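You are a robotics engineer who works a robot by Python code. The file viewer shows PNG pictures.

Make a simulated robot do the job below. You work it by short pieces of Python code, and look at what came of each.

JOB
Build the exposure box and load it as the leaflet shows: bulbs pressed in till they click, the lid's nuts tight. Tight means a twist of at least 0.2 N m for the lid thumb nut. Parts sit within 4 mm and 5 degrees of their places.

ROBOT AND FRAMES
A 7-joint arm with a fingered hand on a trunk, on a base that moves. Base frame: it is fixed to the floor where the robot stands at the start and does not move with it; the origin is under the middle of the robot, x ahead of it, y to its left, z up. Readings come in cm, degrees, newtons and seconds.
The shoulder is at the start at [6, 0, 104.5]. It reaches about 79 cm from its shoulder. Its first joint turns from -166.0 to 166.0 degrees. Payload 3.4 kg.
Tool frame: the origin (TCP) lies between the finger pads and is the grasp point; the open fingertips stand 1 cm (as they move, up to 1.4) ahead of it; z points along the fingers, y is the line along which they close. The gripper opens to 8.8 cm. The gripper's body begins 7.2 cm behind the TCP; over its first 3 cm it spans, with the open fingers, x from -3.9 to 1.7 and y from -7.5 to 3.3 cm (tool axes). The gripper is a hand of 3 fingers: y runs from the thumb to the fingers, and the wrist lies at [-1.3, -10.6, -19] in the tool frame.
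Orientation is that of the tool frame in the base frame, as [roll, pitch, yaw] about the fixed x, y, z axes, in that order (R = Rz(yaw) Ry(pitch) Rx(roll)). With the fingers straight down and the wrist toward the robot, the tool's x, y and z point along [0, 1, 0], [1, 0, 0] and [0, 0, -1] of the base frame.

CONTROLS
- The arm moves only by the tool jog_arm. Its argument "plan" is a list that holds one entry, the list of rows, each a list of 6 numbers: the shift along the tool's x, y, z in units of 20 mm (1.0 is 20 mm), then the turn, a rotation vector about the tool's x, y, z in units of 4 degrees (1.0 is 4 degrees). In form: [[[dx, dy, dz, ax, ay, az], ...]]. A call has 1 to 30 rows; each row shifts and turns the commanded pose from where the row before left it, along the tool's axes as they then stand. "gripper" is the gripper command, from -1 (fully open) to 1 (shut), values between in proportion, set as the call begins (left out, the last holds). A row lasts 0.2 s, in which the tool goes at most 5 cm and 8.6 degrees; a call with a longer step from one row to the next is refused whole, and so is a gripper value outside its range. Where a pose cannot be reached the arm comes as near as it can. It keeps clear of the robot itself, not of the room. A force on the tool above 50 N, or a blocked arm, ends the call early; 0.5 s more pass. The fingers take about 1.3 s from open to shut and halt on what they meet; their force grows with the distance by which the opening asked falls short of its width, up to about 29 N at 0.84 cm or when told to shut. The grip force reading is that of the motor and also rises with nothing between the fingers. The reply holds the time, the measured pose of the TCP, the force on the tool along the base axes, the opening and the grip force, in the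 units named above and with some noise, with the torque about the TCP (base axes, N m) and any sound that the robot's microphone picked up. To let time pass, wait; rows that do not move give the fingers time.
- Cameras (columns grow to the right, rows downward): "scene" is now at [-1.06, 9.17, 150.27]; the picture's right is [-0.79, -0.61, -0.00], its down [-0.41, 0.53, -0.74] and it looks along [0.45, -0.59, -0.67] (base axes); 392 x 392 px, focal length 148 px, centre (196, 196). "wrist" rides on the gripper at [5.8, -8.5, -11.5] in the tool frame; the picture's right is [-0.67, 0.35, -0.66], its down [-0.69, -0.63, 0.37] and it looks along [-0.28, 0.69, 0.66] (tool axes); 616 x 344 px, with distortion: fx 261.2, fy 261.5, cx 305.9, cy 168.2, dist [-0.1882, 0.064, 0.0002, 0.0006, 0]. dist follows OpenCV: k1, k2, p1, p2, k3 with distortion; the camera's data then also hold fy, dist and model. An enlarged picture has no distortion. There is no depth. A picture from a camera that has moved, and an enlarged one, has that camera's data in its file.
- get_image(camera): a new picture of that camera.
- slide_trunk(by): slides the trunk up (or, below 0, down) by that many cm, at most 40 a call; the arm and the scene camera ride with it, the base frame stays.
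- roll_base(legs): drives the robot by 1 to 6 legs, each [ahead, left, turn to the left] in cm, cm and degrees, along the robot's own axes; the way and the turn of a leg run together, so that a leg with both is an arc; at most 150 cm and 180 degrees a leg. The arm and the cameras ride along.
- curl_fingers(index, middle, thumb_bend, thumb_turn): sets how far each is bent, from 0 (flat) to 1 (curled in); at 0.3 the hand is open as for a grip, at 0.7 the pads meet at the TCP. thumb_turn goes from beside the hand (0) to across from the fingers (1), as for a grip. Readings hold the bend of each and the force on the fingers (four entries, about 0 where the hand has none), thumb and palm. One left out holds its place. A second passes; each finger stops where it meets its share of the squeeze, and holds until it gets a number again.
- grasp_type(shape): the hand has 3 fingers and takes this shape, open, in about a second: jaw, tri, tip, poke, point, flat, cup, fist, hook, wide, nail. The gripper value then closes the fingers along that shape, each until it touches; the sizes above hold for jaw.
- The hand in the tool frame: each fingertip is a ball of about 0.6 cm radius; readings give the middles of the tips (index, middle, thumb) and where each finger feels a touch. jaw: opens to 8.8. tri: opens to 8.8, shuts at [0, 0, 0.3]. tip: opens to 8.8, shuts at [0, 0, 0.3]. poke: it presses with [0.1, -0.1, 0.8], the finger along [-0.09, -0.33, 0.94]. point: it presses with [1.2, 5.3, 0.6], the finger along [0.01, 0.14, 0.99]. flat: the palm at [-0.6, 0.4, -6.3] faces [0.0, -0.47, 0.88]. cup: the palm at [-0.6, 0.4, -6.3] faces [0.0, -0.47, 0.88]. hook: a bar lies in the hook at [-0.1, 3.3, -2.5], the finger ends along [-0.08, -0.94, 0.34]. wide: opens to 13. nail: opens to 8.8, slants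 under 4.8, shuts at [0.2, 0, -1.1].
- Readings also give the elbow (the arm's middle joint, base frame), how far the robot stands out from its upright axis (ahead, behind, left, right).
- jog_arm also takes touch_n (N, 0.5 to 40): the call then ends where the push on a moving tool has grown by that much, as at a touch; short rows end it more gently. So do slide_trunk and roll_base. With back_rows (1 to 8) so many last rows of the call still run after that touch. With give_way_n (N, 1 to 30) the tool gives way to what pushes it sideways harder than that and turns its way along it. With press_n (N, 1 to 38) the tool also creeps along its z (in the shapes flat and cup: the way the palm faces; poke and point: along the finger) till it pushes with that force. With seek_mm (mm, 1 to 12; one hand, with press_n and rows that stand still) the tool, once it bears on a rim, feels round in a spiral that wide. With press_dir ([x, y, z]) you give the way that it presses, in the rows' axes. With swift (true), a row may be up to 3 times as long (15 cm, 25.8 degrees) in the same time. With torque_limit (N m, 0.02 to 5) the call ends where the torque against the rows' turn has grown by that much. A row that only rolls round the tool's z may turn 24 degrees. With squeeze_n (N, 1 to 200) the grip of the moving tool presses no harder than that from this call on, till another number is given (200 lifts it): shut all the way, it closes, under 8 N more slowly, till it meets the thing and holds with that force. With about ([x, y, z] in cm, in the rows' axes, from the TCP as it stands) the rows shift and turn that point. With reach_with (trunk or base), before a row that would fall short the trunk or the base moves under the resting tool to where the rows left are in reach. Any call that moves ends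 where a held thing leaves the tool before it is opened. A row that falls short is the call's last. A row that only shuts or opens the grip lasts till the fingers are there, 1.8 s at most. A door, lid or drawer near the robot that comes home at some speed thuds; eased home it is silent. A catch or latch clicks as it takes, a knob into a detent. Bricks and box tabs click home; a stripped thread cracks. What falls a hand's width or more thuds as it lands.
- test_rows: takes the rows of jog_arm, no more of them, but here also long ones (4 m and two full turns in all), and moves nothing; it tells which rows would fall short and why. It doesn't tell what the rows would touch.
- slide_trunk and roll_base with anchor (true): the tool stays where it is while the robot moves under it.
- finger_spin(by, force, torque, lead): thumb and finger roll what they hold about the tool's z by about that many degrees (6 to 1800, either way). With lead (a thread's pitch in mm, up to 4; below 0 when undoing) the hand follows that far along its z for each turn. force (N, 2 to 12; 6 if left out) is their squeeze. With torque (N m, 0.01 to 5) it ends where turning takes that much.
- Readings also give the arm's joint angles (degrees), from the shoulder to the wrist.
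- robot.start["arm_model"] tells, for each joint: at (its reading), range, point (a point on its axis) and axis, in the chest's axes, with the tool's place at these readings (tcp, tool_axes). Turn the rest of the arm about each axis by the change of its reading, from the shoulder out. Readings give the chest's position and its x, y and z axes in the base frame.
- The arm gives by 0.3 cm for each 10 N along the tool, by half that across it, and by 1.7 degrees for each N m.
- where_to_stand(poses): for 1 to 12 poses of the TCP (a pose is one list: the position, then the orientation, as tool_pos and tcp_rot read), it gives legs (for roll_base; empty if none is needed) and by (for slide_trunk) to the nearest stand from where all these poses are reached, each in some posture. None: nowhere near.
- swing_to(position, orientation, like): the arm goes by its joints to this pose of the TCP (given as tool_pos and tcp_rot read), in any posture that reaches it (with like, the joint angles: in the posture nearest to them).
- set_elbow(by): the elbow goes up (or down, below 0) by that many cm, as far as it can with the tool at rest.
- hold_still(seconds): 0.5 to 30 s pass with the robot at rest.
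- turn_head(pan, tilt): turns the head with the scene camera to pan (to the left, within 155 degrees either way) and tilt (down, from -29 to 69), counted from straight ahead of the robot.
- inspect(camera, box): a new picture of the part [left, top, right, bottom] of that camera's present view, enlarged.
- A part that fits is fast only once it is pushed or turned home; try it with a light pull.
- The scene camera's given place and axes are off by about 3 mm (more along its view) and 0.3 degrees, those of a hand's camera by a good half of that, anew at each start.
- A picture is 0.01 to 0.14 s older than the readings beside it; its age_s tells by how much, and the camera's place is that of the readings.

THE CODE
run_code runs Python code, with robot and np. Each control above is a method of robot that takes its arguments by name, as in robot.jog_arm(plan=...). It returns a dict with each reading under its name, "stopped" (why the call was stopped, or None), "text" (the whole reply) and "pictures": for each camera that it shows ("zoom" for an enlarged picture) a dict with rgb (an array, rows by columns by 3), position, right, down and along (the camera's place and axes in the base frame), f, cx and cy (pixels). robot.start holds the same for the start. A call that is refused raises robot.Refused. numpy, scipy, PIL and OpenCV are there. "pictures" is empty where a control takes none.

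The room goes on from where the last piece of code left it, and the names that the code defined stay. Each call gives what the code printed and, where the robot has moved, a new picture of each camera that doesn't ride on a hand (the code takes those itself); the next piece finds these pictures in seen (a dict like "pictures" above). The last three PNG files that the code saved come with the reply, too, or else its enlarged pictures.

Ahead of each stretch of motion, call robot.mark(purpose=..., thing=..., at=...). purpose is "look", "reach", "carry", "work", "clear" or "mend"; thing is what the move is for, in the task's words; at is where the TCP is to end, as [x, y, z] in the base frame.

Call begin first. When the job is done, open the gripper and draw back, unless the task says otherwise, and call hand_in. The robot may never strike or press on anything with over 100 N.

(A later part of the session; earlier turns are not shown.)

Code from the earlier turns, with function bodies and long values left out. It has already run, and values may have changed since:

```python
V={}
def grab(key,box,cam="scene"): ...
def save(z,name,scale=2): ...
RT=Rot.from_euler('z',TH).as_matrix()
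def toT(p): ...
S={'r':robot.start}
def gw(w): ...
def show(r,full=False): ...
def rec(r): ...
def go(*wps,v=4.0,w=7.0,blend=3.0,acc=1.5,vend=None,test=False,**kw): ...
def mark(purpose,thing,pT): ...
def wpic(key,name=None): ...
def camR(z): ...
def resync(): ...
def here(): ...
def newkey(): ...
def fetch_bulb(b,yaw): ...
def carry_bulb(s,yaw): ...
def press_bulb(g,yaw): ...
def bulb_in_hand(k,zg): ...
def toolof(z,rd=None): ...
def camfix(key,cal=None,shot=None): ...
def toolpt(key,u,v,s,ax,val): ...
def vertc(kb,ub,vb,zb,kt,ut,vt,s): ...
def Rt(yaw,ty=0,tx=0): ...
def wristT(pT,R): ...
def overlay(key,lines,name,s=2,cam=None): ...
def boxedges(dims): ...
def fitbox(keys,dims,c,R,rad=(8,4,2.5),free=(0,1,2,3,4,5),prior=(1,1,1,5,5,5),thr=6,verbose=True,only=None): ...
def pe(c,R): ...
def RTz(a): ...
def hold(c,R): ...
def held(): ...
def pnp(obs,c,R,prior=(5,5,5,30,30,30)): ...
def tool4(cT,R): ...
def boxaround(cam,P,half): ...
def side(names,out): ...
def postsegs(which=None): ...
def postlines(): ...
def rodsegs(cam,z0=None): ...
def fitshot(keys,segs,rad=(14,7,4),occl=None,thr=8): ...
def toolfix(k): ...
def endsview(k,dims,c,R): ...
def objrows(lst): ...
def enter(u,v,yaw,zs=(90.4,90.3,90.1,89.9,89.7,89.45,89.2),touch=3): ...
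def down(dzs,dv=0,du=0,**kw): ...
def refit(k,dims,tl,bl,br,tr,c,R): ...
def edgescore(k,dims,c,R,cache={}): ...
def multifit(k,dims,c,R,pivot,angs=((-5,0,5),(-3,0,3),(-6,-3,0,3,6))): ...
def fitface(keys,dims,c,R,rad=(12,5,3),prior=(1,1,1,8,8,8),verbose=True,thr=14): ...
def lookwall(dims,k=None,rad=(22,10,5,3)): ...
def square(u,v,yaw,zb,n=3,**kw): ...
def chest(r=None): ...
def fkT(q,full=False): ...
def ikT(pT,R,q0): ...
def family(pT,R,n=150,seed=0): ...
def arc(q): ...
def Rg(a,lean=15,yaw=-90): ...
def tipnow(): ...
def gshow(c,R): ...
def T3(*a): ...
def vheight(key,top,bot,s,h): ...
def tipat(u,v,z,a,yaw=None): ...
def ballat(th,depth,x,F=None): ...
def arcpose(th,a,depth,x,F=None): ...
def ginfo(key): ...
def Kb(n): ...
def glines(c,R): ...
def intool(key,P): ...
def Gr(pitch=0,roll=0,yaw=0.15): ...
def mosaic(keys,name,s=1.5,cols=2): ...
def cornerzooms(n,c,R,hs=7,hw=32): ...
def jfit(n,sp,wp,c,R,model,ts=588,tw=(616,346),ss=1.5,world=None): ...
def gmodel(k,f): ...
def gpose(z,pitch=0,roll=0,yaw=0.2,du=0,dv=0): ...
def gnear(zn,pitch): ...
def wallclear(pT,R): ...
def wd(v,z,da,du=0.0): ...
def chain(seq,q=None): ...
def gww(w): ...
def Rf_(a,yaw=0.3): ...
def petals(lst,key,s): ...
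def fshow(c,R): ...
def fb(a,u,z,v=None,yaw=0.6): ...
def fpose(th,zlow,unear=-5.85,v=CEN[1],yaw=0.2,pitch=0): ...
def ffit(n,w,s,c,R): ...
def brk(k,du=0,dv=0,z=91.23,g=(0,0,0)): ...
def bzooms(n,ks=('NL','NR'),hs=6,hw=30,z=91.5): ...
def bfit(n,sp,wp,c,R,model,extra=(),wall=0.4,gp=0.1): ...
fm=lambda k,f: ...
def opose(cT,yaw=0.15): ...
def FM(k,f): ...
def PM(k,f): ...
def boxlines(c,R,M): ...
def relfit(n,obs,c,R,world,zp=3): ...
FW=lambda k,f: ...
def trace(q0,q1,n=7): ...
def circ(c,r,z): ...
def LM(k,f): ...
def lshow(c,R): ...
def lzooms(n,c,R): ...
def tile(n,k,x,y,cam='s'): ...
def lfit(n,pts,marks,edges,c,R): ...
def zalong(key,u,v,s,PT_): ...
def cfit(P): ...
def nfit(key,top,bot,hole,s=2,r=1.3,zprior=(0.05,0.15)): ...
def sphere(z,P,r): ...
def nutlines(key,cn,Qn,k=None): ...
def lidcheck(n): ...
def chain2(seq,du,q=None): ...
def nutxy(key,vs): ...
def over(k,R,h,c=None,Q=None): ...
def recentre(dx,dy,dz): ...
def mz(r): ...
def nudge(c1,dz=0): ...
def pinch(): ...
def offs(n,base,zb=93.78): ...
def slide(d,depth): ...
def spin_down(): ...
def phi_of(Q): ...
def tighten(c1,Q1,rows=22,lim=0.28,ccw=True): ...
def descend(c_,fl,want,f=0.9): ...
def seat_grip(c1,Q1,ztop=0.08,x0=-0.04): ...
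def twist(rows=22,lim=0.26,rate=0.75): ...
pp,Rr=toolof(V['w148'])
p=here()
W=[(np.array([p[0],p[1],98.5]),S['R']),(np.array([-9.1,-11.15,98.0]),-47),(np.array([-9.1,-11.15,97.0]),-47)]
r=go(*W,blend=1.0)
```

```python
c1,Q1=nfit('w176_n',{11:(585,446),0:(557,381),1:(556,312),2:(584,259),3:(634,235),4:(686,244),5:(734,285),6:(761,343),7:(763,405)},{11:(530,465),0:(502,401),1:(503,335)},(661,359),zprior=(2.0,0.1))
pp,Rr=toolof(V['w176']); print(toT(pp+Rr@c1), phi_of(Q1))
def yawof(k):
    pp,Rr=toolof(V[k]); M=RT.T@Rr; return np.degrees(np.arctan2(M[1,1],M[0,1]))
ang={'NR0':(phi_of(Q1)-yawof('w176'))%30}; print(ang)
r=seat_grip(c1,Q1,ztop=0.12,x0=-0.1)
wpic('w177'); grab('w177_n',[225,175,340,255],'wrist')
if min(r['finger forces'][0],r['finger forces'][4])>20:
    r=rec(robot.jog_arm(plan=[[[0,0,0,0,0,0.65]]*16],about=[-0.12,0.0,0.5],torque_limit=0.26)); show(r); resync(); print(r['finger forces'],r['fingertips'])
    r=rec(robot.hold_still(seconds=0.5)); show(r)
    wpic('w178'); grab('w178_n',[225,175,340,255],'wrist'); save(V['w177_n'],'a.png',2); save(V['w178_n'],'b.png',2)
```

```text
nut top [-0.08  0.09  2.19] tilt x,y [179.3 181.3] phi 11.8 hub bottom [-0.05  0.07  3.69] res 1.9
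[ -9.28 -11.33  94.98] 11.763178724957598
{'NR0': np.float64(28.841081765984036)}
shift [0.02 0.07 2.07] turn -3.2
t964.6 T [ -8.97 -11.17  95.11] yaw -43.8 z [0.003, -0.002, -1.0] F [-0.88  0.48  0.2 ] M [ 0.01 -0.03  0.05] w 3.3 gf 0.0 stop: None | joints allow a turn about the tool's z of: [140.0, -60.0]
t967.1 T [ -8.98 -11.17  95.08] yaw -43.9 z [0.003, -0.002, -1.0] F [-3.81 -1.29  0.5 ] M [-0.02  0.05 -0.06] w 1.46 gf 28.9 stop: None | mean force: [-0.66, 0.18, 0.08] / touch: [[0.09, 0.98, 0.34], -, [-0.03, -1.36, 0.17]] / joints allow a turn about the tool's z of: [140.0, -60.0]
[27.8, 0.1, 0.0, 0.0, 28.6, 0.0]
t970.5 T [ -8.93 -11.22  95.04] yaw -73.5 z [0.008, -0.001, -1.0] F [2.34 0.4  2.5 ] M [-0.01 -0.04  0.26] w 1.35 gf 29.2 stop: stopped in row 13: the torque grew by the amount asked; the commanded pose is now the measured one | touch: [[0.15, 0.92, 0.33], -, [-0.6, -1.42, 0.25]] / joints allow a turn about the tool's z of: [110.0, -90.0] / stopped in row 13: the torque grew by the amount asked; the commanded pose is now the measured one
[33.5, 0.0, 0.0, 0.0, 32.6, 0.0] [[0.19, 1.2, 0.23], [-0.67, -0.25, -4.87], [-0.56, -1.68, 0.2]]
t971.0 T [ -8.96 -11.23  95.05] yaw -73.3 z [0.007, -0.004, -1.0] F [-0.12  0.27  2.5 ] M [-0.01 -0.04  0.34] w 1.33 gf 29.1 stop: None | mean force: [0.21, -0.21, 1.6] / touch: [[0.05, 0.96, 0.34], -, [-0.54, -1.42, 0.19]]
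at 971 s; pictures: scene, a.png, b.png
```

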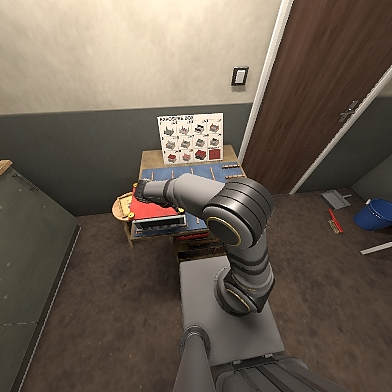

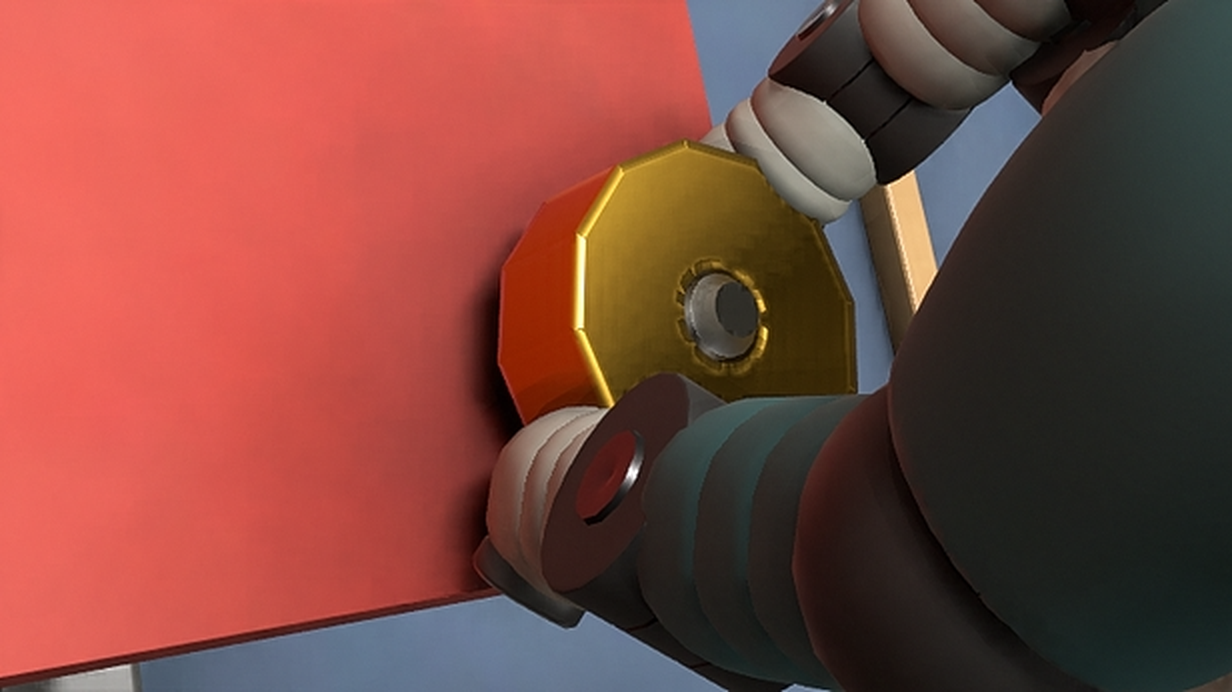

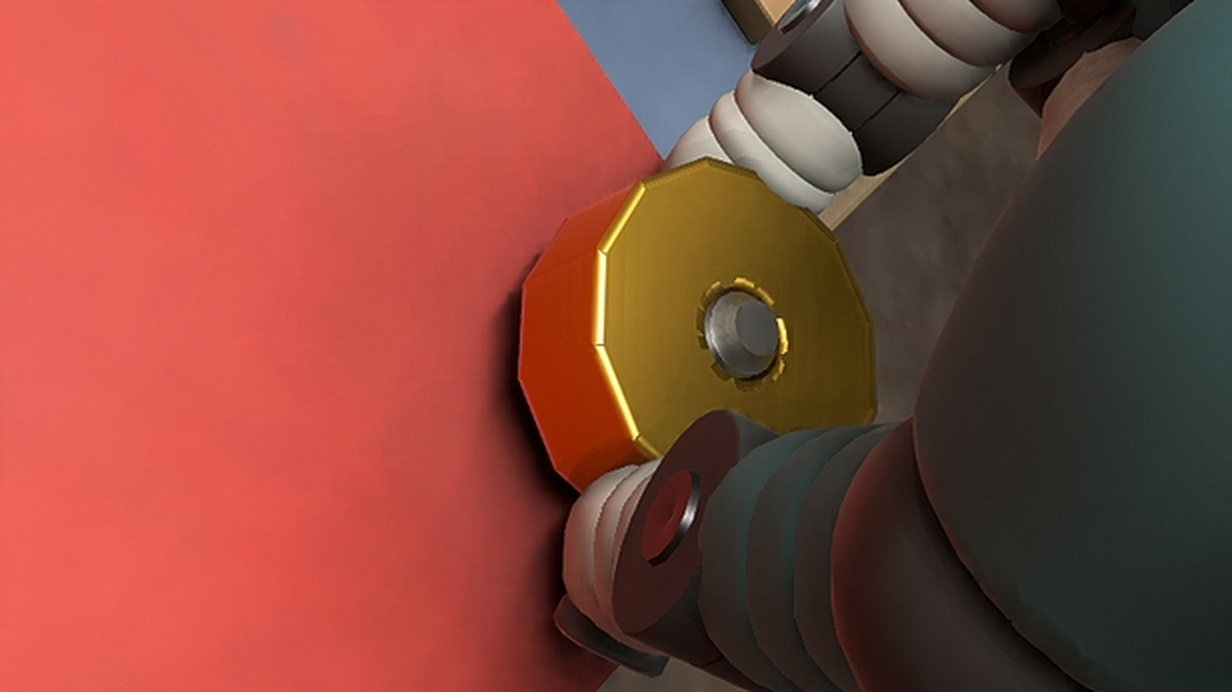

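```python
c2,Q2=nfit('w178_n',{11:(640,438),0:(601,345),1:(603,251),2:(642,184),3:(707,159),6:(873,324),7:(875,415)},{0:(519,376),1:(523,287)},(744,333),zprior=(0.1,0.05))
print((phi_of(Q2)-yawof('w178'))%30, ang)
chain([((-9.0,-11.2,98.3),-73),((7.85,-11.1,97.0),-15),((7.85,-11.1,95.1),-15),((7.85,-11.1,95.1),-60)])
p=here()
mark('clear','thumb nut',p+np.array([0,0,2.5]))
r=rec(robot.jog_arm(plan=[[[0.]*6]*3],gripper=gw(3.7))); show(r); resync()
mark('reach','thumb nut',np.array([7.85,-11.1,97.0]))
p=here()
W=[(np.array([p[0],p[1],98.6]),S['R']),(np.array([7.85,-11.1,98.2]),-15),(np.array([7.85,-11.1,97.0]),-15)]
go(*W,blend=1.0,test=True)
r=go(*W,blend=1.0); print(r['joint angles'])
wpic('w179'); grab('w179_n',[200,165,340,265],'wrist'); save(V['w179_n'],'a.png',2)
```

```text
nut top [-0.28 -0.03  0.06] tilt x,y [1.2 0.2] phi 16.5 hub bottom [-0.27 -0.06  1.56] res 1.6
29.85491266855699 {'NR0': np.float64(28.841081765984036)}
[ -9.  -11.2  98.3] [-40.  11.   4. 109. -33.  82. 129.] e 0.00 wrist [-13.3  -1.4 117.3] elbow [-34. -22. 130.]
[  7.8 -11.1  97. ] [-22.  20.   3.  99. -41.  39.  68.] e 0.00 wrist [ -2.7  -9.6 116. ] elbow [-29. -22. 128.]
[  7.8 -11.1  95.1] [-23.  22.   2. 100. -43.  36.  71.] e 0.00 wrist [ -2.7  -9.6 114.1] elbow [-28. -22. 128.]
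[  7.8 -11.1  95.1] [-33.  37.  -4.  77. -37.  71. 104.] e 0.00 wrist [  1.4  -2.6 114.1] elbow [-24. -17. 123.]
t972.6 T [ -8.92 -11.25  95.06] yaw -74.0 z [0.006, -0.004, -1.0] F [-0.5   0.87 -0.7 ] M [-0.   -0.01  0.03] w 3.69 gf 0.1 stop: None | mean force: [-0.29, -0.06, 0.48] / joints allow a turn about the tool's z of: [110.0, -90.0]
12 every row is in reach
fingertips at the last pose, as now bent (base frame): [[61.0, -22.0, 96.6], [58.5, -20.8, 100.9], [57.3, -18.9, 96.7]]
t975.7 T [  7.82 -11.2   96.93] yaw -15.1 z [0.0, 0.002, -1.0] F [ 0.94 -0.12  0.2 ] M [-0.01  0.    0.03] w 3.69 gf 0.2 stop: None | joints allow a turn about the tool's z of: [90.0, -140.0]
[-22.5, 20.4, 2.8, 98.5, -40.5, 38.5, 67.7]
at 976 s; pictures: scene, a.png
```

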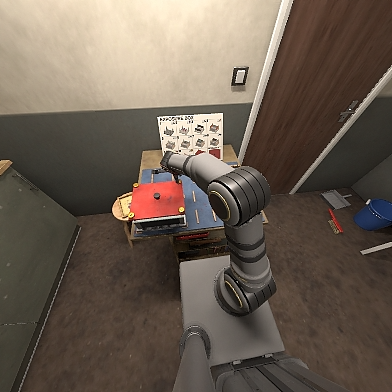

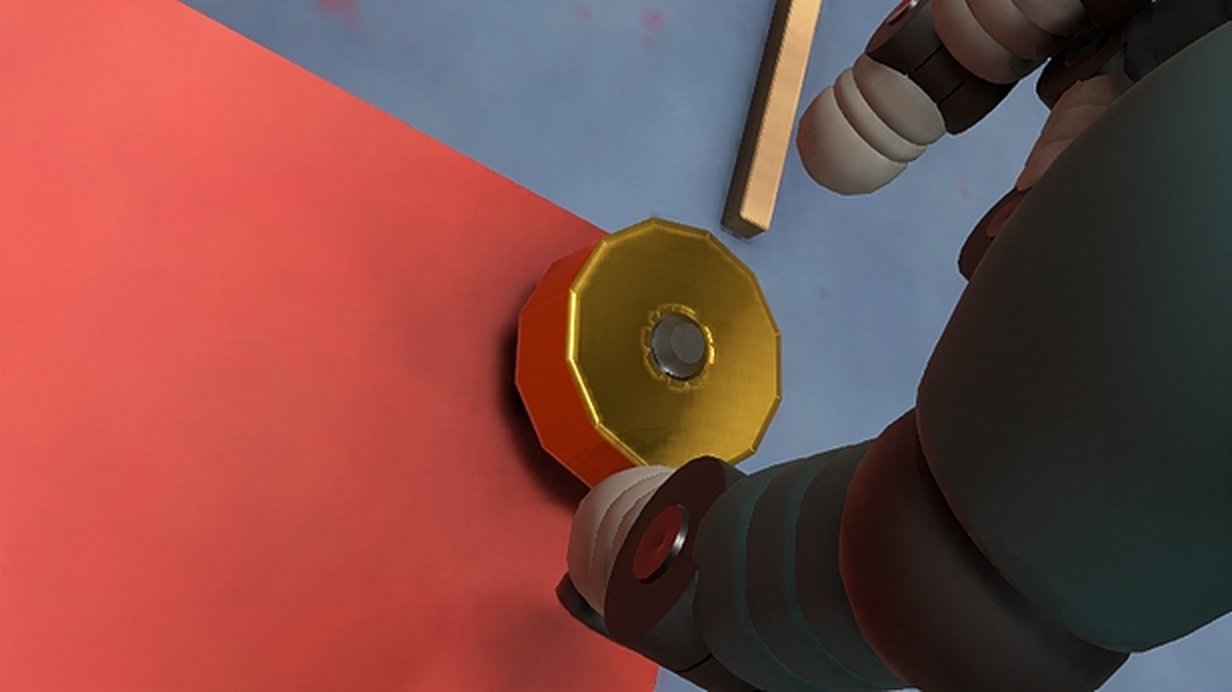

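```python
c1,Q1=nfit('w179_n',{11:(599,423),0:(572,360),1:(572,291),2:(603,241),3:(654,220),4:(708,231),5:(755,274),6:(779,334),7:(779,398),8:(753,451)},{11:(542,446),0:(516,381),1:(519,315)},(678,346),zprior=(1.85,0.1))
pp,Rr=toolof(V['w179']); print(toT(pp+Rr@c1), phi_of(Q1))
ang['FR0']=(phi_of(Q1)-yawof('w179'))%30; print(ang)
r=seat_grip(c1,Q1,ztop=0.12,x0=-0.1)
wpic('w180'); grab('w180_n',[225,175,340,255],'wrist')
if min(r['finger forces'][0],r['finger forces'][4])>20:
    print(r['fingertips'])
    r=rec(robot.jog_arm(plan=[[[0,0,0,0,0,0.65]]*16],about=[-0.12,0.0,0.5],torque_limit=0.25)); show(r); resync(); print(r['finger forces'],r['fingertips'])
    r=rec(robot.hold_still(seconds=0.5)); show(r)
    wpic('w181'); grab('w181_n',[225,175,340,255],'wrist'); save(V['w180_n'],'a.png',2); save(V['w181_n'],'b.png',2)
```

```text
nut top [-0.05  0.17  1.93] tilt x,y [179.6 180.9] phi 14.4 hub bottom [-0.03  0.16  3.43] res 2.0
[  7.94 -11.26  94.98] 14.385649137383261
{'NR0': np.float64(28.841081765984036), 'FR0': np.float64(29.46808168439179)}
shift [0.05 0.15 1.81] turn -0.6
t977.2 T [  7.96 -11.14  95.04] yaw -14.6 z [0.0, -0.0, -1.0] F [ 0.21 -0.46  0.2 ] M [-0.03  0.01  0.  ] w 3.42 gf 0.0 stop: None | joints allow a turn about the tool's z of: [90.0, -140.0]
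t978.8 T [  7.91 -11.15  95.  ] yaw -14.6 z [0.0, 0.002, -1.0] F [0.77 1.45 0.4 ] M [-0.    0.03 -0.01] w 1.67 gf 28.6 stop: None | mean force: [0.42, 0.2, -0.08] / touch: [[0.01, 1.11, 0.26], -, [-0.04, -1.42, 0.19]] / joints allow a turn about the tool's z of: [90.0, -140.0]
[26.4, 0.0, 0.1, 0.0, 25.6, 0.0]
[[0.14, 1.33, 0.29], [-0.7, -0.27, -4.32], [-0.09, -1.63, 0.23]]
t981.5 T [  8.02 -10.95  95.1 ] yaw -35.5 z [0.006, -0.0, -1.0] F [1.83 1.05 1.5 ] M [-0.05 -0.02  0.31] w 1.48 gf 29.4 stop: stopped in row 9: the torque grew by the amount asked; the commanded pose is now the measured one | touch: [[0.04, 1.11, 0.35], -, [-0.65, -1.38, 0.18]] / joints allow a turn about the tool's z of: [70.0, -160.0] / stopped in row 9: the torque grew by the amount asked; the commanded pose is now the measured one
[33.2, 0.0, 0.0, 0.0, 32.0, 0.1] [[0.14, 1.33, 0.29], [-0.64, -0.16, -4.95], [-0.56, -1.59, 0.24]]
t982.0 T [  8.03 -10.94  95.1 ] yaw -35.4 z [0.004, -0.001, -1.0] F [ 0.95  0.32 -0.1 ] M [0.   0.   0.32] w 1.48 gf 29.4 stop: None | mean force: [1.28, 0.15, 0.15] / touch: [[-0.03, 1.06, 0.32], -, [-0.41, -1.34, 0.23]]
at 982 s; pictures: scene, a.png, b.png
```

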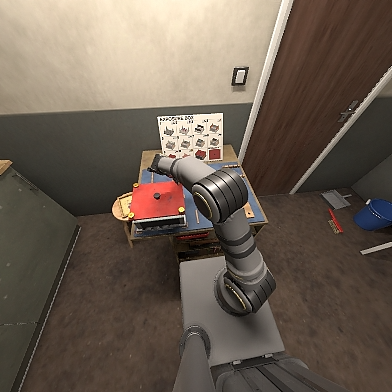

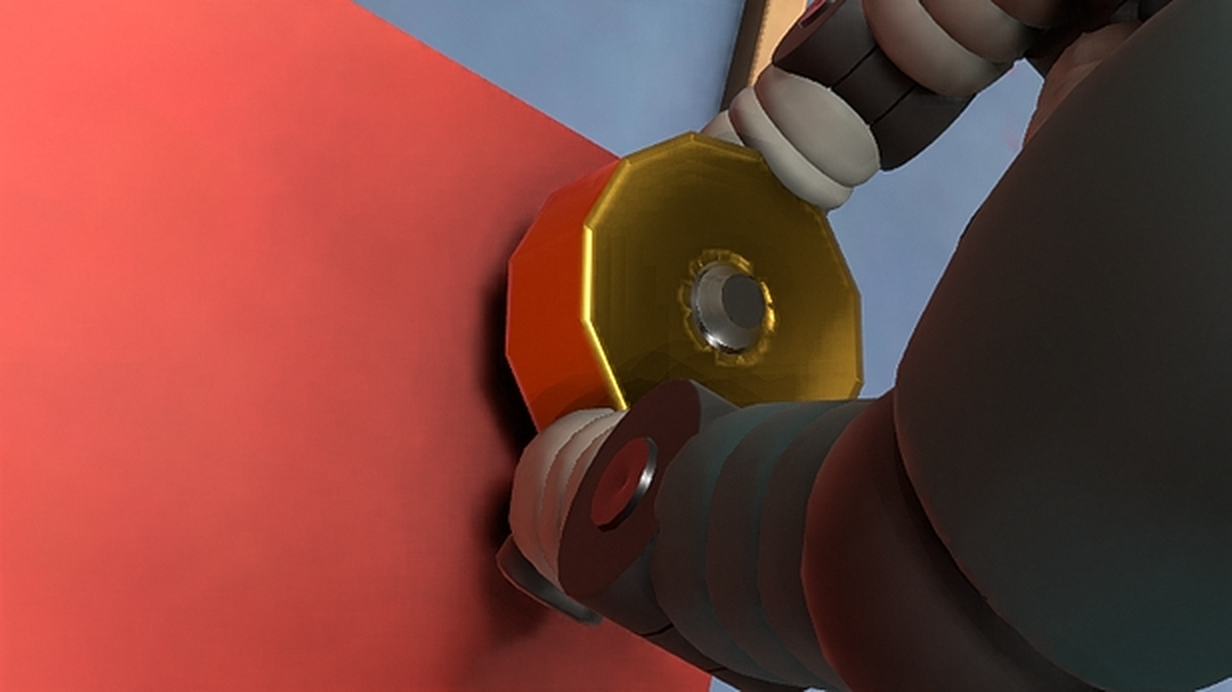

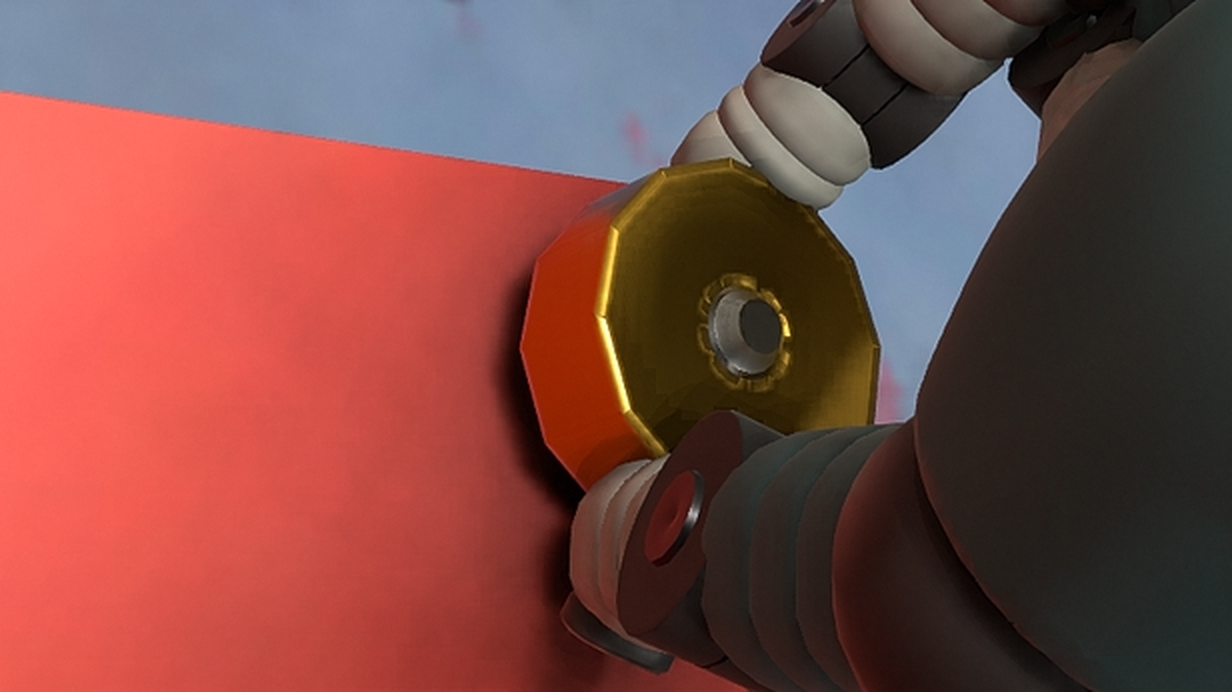

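```python
c2,Q2=nfit('w181_n',{11:(628,411),0:(604,317),1:(615,229),2:(663,170),3:(731,160),6:(879,348)},{11:(545,442),0:(522,347),1:(536,262)},(748,332),zprior=(0.1,0.05))
print((phi_of(Q2)-yawof('w181'))%30, ang)
p=here()
mark('clear','thumb nut',p+np.array([0,0,2.5]))
r=rec(robot.jog_arm(plan=[[[0.]*6]*3],gripper=gw(3.7))); show(r); resync()
mark('reach','thumb nut',np.array([7.9,10.0,97.0]))
p=here()
W=[(np.array([p[0],p[1],98.8]),S['R']),(np.array([7.9,10.0,98.4]),30.6),(np.array([7.9,10.0,97.0]),30.6)]
go(*W,blend=1.0,test=True)
r=go(*W,blend=1.0); print(r['joint angles'])
wpic('w182'); grab('w182_n',[200,165,340,265],'wrist'); save(V['w182_n'],'a.png',2)
```

```text
nut top [-0.31  0.03  0.09] tilt x,y [0.7 1. ] phi 24.7 hub bottom [-0.29  0.01  1.59] res 1.5
0.09442201991088695 {'NR0': np.float64(28.841081765984036), 'FR0': np.float64(29.46808168439179)}
t983.5 T [  8.03 -10.94  95.05] yaw -35.9 z [0.003, -0.002, -1.0] F [-0.29 -0.57  0.2 ] M [0.02 0.01 0.  ] w 3.62 gf 0.1 stop: None | mean force: [0.74, -0.06, -0.45] / joints allow a turn about the tool's z of: [70.0, -160.0]
13 every row is in reach
fingertips at the last pose, as now bent (base frame): [[70.4, -1.0, 96.8], [67.7, -2.0, 101.1], [65.5, -1.6, 96.8]]
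t986.7 T [ 7.7   9.96 97.05] yaw 30.7 z [0.003, 0.002, -1.0] F [-0.45  0.02 -0.4 ] M [-0.01 -0.03 -0.01] w 3.65 gf 0.1 stop: None | joints allow a turn about the tool's z of: [60.0, -60.0]
[-23.4, 41.3, 22.8, 69.1, -31.0, 37.3, 24.8]
at 987 s; pictures: scene, a.png
```

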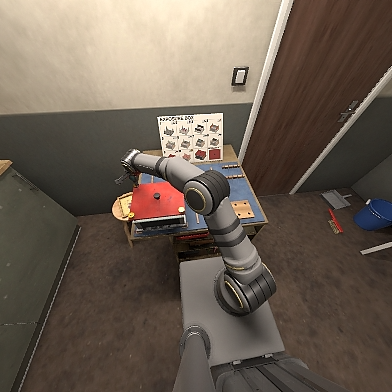

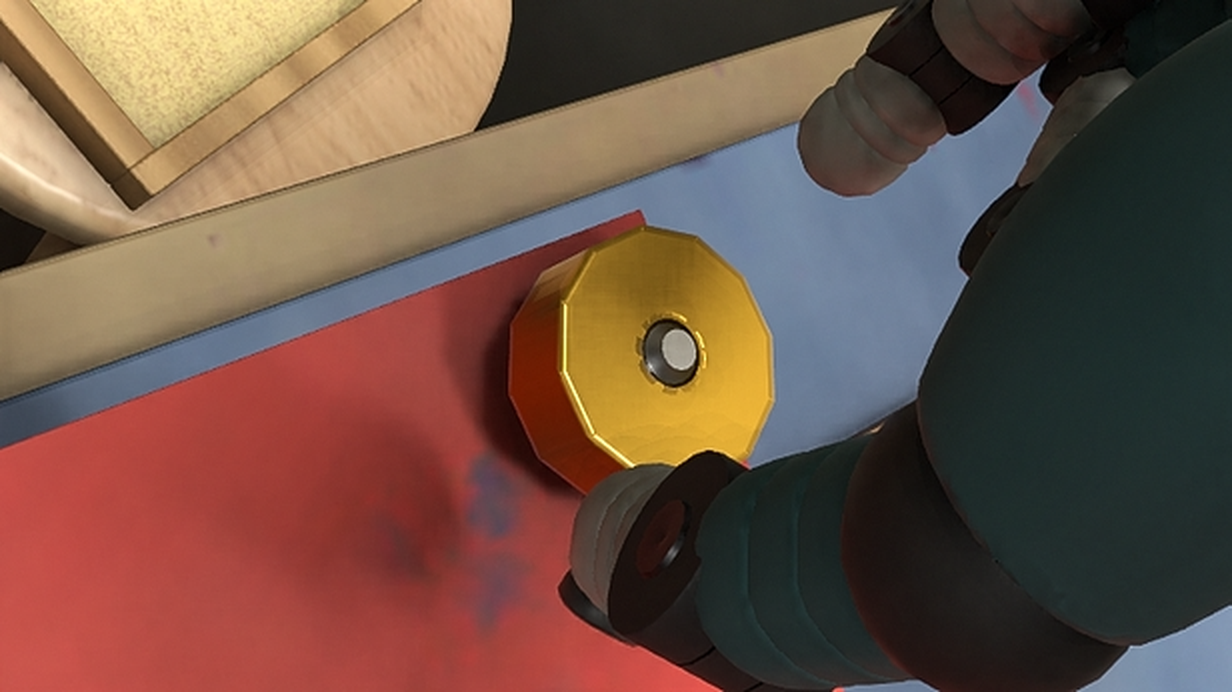

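```python
c1,Q1=nfit('w182_n',{11:(592,436),0:(563,373),1:(563,303),2:(591,251),3:(643,226),4:(697,236),5:(744,277),6:(771,336),7:(773,400)},{11:(538,457),0:(510,392),1:(511,326)},(671,353),zprior=(1.95,0.1))
pp,Rr=toolof(V['w182']); print(toT(pp+Rr@c1), phi_of(Q1))
ang['FL0']=(phi_of(Q1)-yawof('w182'))%30; print(ang)
r=seat_grip(c1,Q1,ztop=0.12,x0=-0.1)
wpic('w183'); grab('w183_n',[225,175,340,255],'wrist')
if min(r['finger forces'][0],r['finger forces'][4])>20:
    print(r['fingertips'])
    r=rec(robot.jog_arm(plan=[[[0,0,0,0,0,0.65]]*16],about=[-0.12,0.0,0.5],torque_limit=0.24)); show(r); resync(); print(r['finger forces'],r['fingertips'])
    r=rec(robot.hold_still(seconds=0.5)); show(r)
    wpic('w184'); grab('w184_n',[225,175,340,255],'wrist'); save(V['w183_n'],'a.png',2); save(V['w184_n'],'b.png',2)
```

```text
nut top [-0.06  0.12  2.03] tilt x,y [180.2 180.5] phi 12.3 hub bottom [-0.04  0.12  3.53] res 1.3
[ 7.92  9.97 94.99] 12.293812266458652
{'NR0': np.float64(28.841081765984036), 'FR0': np.float64(29.46808168439179), 'FL0': np.float64(11.584247800409909)}
shift [0.04 0.1  1.91] turn -2.7
t987.9 T [ 8.    9.93 95.11] yaw 33.2 z [0.003, -0.002, -1.0] F [-0.07  0.63 -1.7 ] M [0.   0.   0.01] w 3.46 gf 0.1 stop: None | joints allow a turn about the tool's z of: [60.0, -60.0]
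t990.4 T [ 7.96  9.97 95.07] yaw 33.3 z [0.003, -0.002, -1.0] F [-1.46  2.74 -0.1 ] M [ 0.04 -0.01  0.08] w 1.69 gf 28.9 stop: None | mean force: [0.07, 0.34, 0.12] / touch: [[0.02, 1.05, 0.26], -, [-0.1, -1.41, 0.22]] / joints allow a turn about the tool's z of: [60.0, -60.0]
[27.1, 0.1, 0.0, 0.0, 26.8, 0.0]
[[0.02, 1.36, 0.31], [-0.65, -0.22, -4.79], [-0.08, -1.73, 0.13]]
t994.8 T [ 8.    9.88 95.1 ] yaw 6.7 z [0.002, -0.002, -1.0] F [-0.11 -1.7  -0.5 ] M [-0.   -0.02  0.32] w 1.61 gf 29.0 stop: stopped in row 12: the torque grew by the amount asked; the commanded pose is now the measured one | touch: [[-0.02, 1.07, 0.32], -, [-0.01, -1.43, 0.11]] / joints allow a turn about the tool's z of: [40.0, -80.0] / stopped in row 12: the torque grew by the amount asked; the commanded pose is now the measured one
[29.0, 0.0, 0.0, 0.0, 30.6, 0.0] [[0.1, 1.33, 0.23], [-0.73, -0.17, -4.9], [-0.1, -1.87, 0.18]]
t995.3 T [ 8.    9.88 95.1 ] yaw 6.8 z [0.002, -0.002, -1.0] F [-0.13 -2.37 -0.5 ] M [0.02 0.01 0.3 ] w 1.61 gf 29.3 stop: None | mean force: [-0.51, -0.98, 0.13] / touch: [[-0.04, 0.91, 0.37], -, [0.0, -1.36, 0.22]]
at 995 s; pictures: scene, a.png, b.png
```

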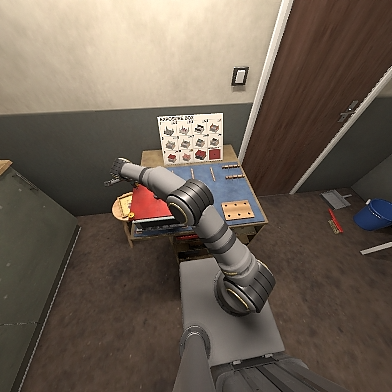

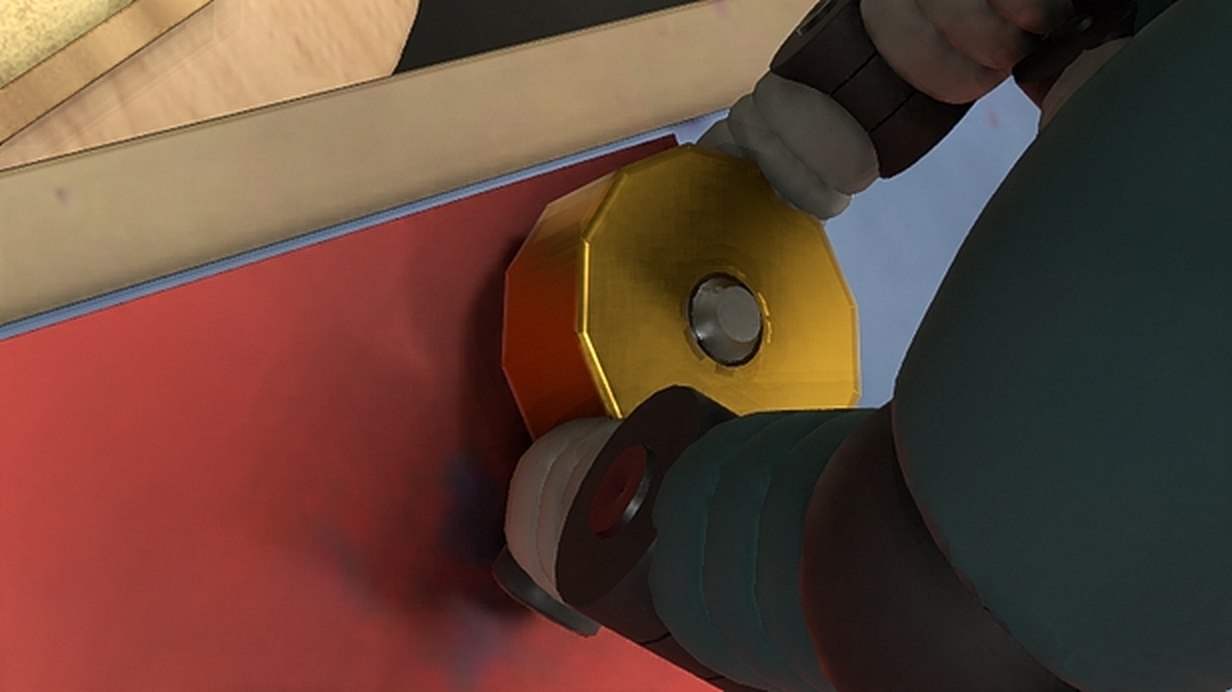

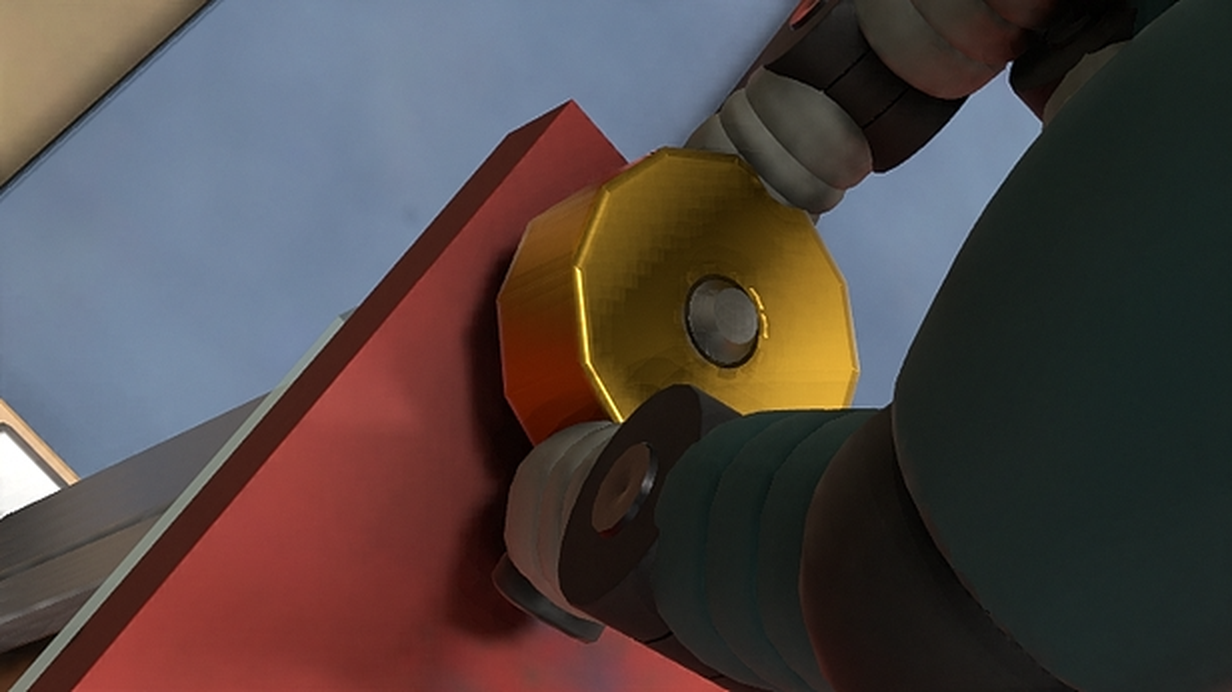

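```python
c2,Q2=nfit('w184_n',{0:(586,365),1:(579,267),2:(606,187),3:(668,150),6:(845,280),7:(857,371)},{0:(504,396),1:(498,300),2:(528,221)},(724,320),zprior=(0.1,0.05))
print(((phi_of(Q2)-yawof('w184'))-ang['FL0'])%30)
chain([((8,9.9,99),7),((-4,10,110),7)])
end=np.array([-4,10,110.])
mark('clear','thumb nut',end)
r=rec(robot.jog_arm(plan=[[[0.]*6]*3],gripper=gw(3.7))); show(r); resync()
p=here()
W=[(np.array([p[0],p[1],101.]),S['R']),(end,S['R'])]
r=go(*W,blend=2.0,gripper=-1); print(r['joint angles'], r['grip_width'])
wpic('w185','a.png')
```

```text
nut top [-0.1  -0.05  0.08] tilt x,y [-0.2  1.5] phi 6.0 hub bottom [-0.06 -0.05  1.58] res 1.4
17.616355425059112
[ 8.   9.9 99. ] [-37.  42.   9.  61. -35.  50.  52.] e 0.00 wrist [ -2.4   7.3 118. ] elbow [-24. -15. 122.]
[ -4.  10. 110.] [-44.  19.  12.  76. -35.  63.  58.] e 0.00 wrist [-14.4   7.4 129. ] elbow [-32. -18. 128.]
t996.9 T [ 7.98  9.91 95.12] yaw 6.3 z [0.002, -0.003, -1.0] F [ 0.08 -0.18 -1.1 ] M [-0.04  0.02  0.03] w 3.83 gf 0.0 stop: None | mean force: [-0.01, -0.35, -0.07] / joints allow a turn about the tool's z of: [40.0, -80.0]
t999.1 T [ -3.96  10.12 110.1 ] yaw 6.3 z [0.002, -0.002, -1.0] F [-0.08 -0.8  -0.9 ] M [-0.01  0.    0.02] w 7.79 gf 0.0 stop: None | joints allow a turn about the tool's z of: [50.0, -110.0]
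[-45.4, 19.6, 10.5, 75.3, -34.6, 63.1, 58.4] 7.79
at 999 s; pictures: scene, a.png
```

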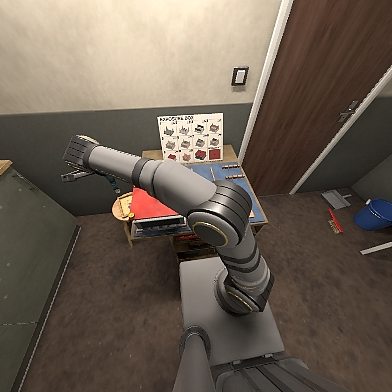

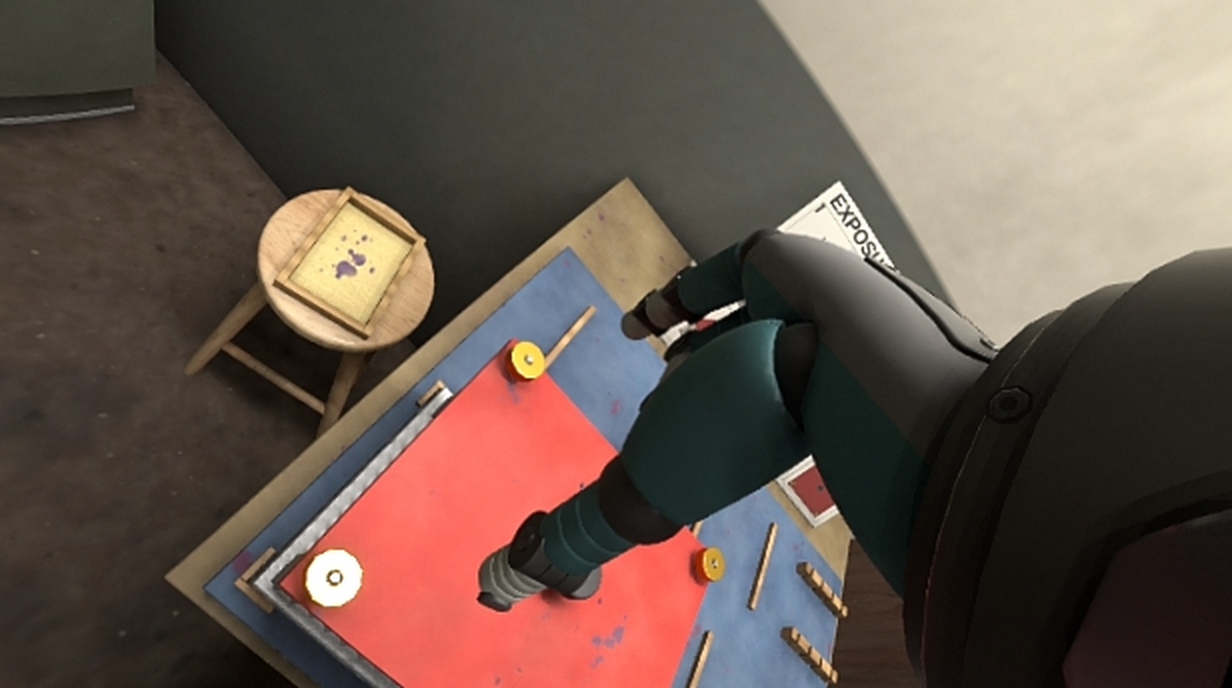

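```python
grab('sF1',[125,175,195,245]); grab('sF2',[152,108,228,170]); grab('sF3',[105,105,275,255])
save(V['sF1'],'a.png',2.2); save(V['sF2'],'b.png',2.5); save(V['sF3'],'c.png',2.2)
```

```text
at 1001 s; pictures: a.png, b.png, c.png
```

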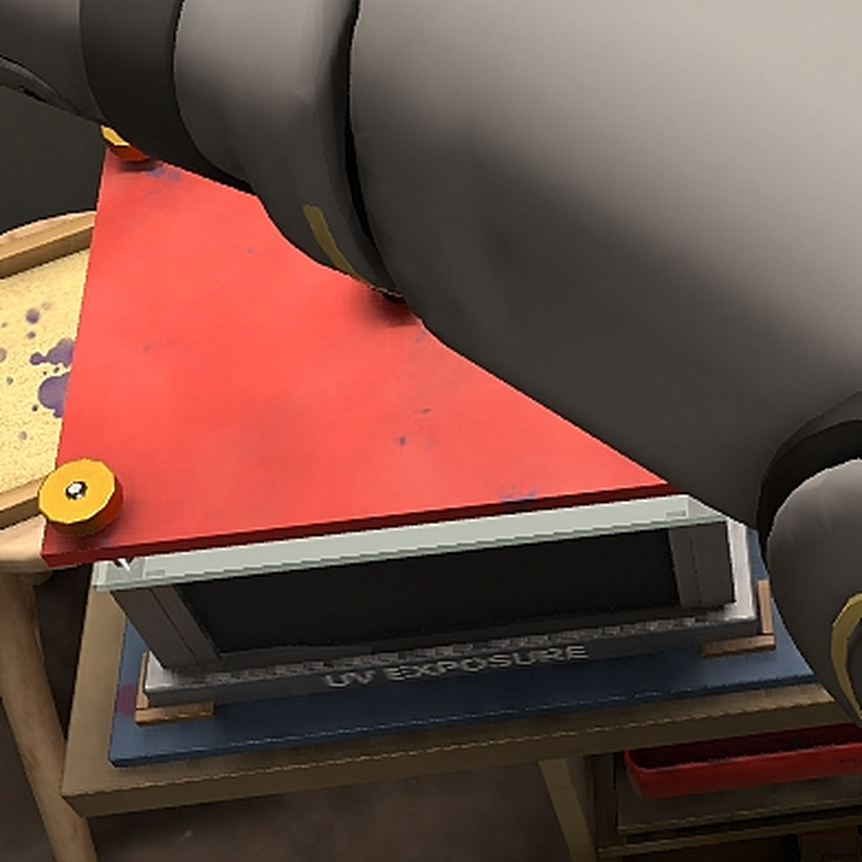

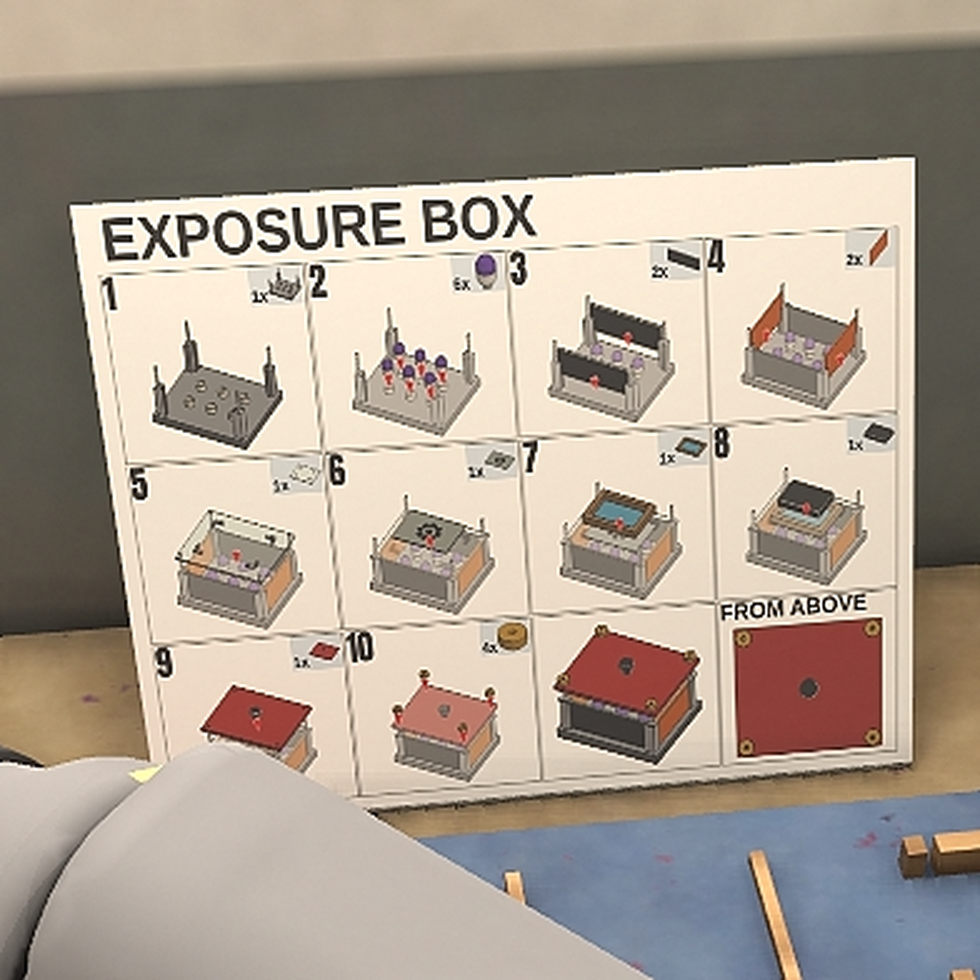

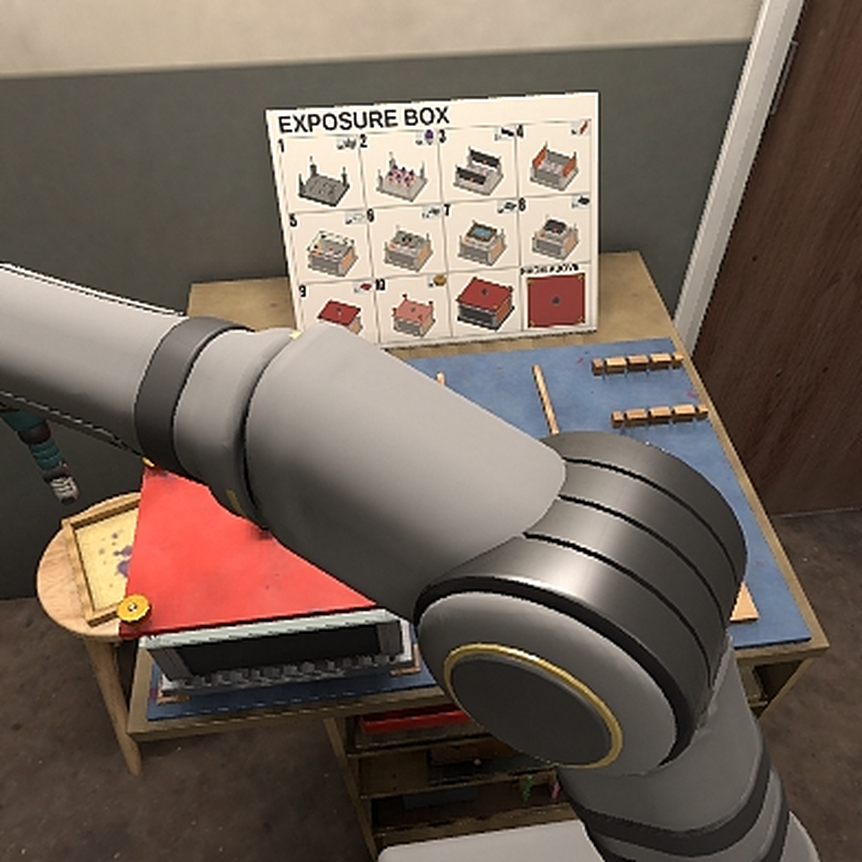

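Request:
hand_in()

```text
Handed in.
```

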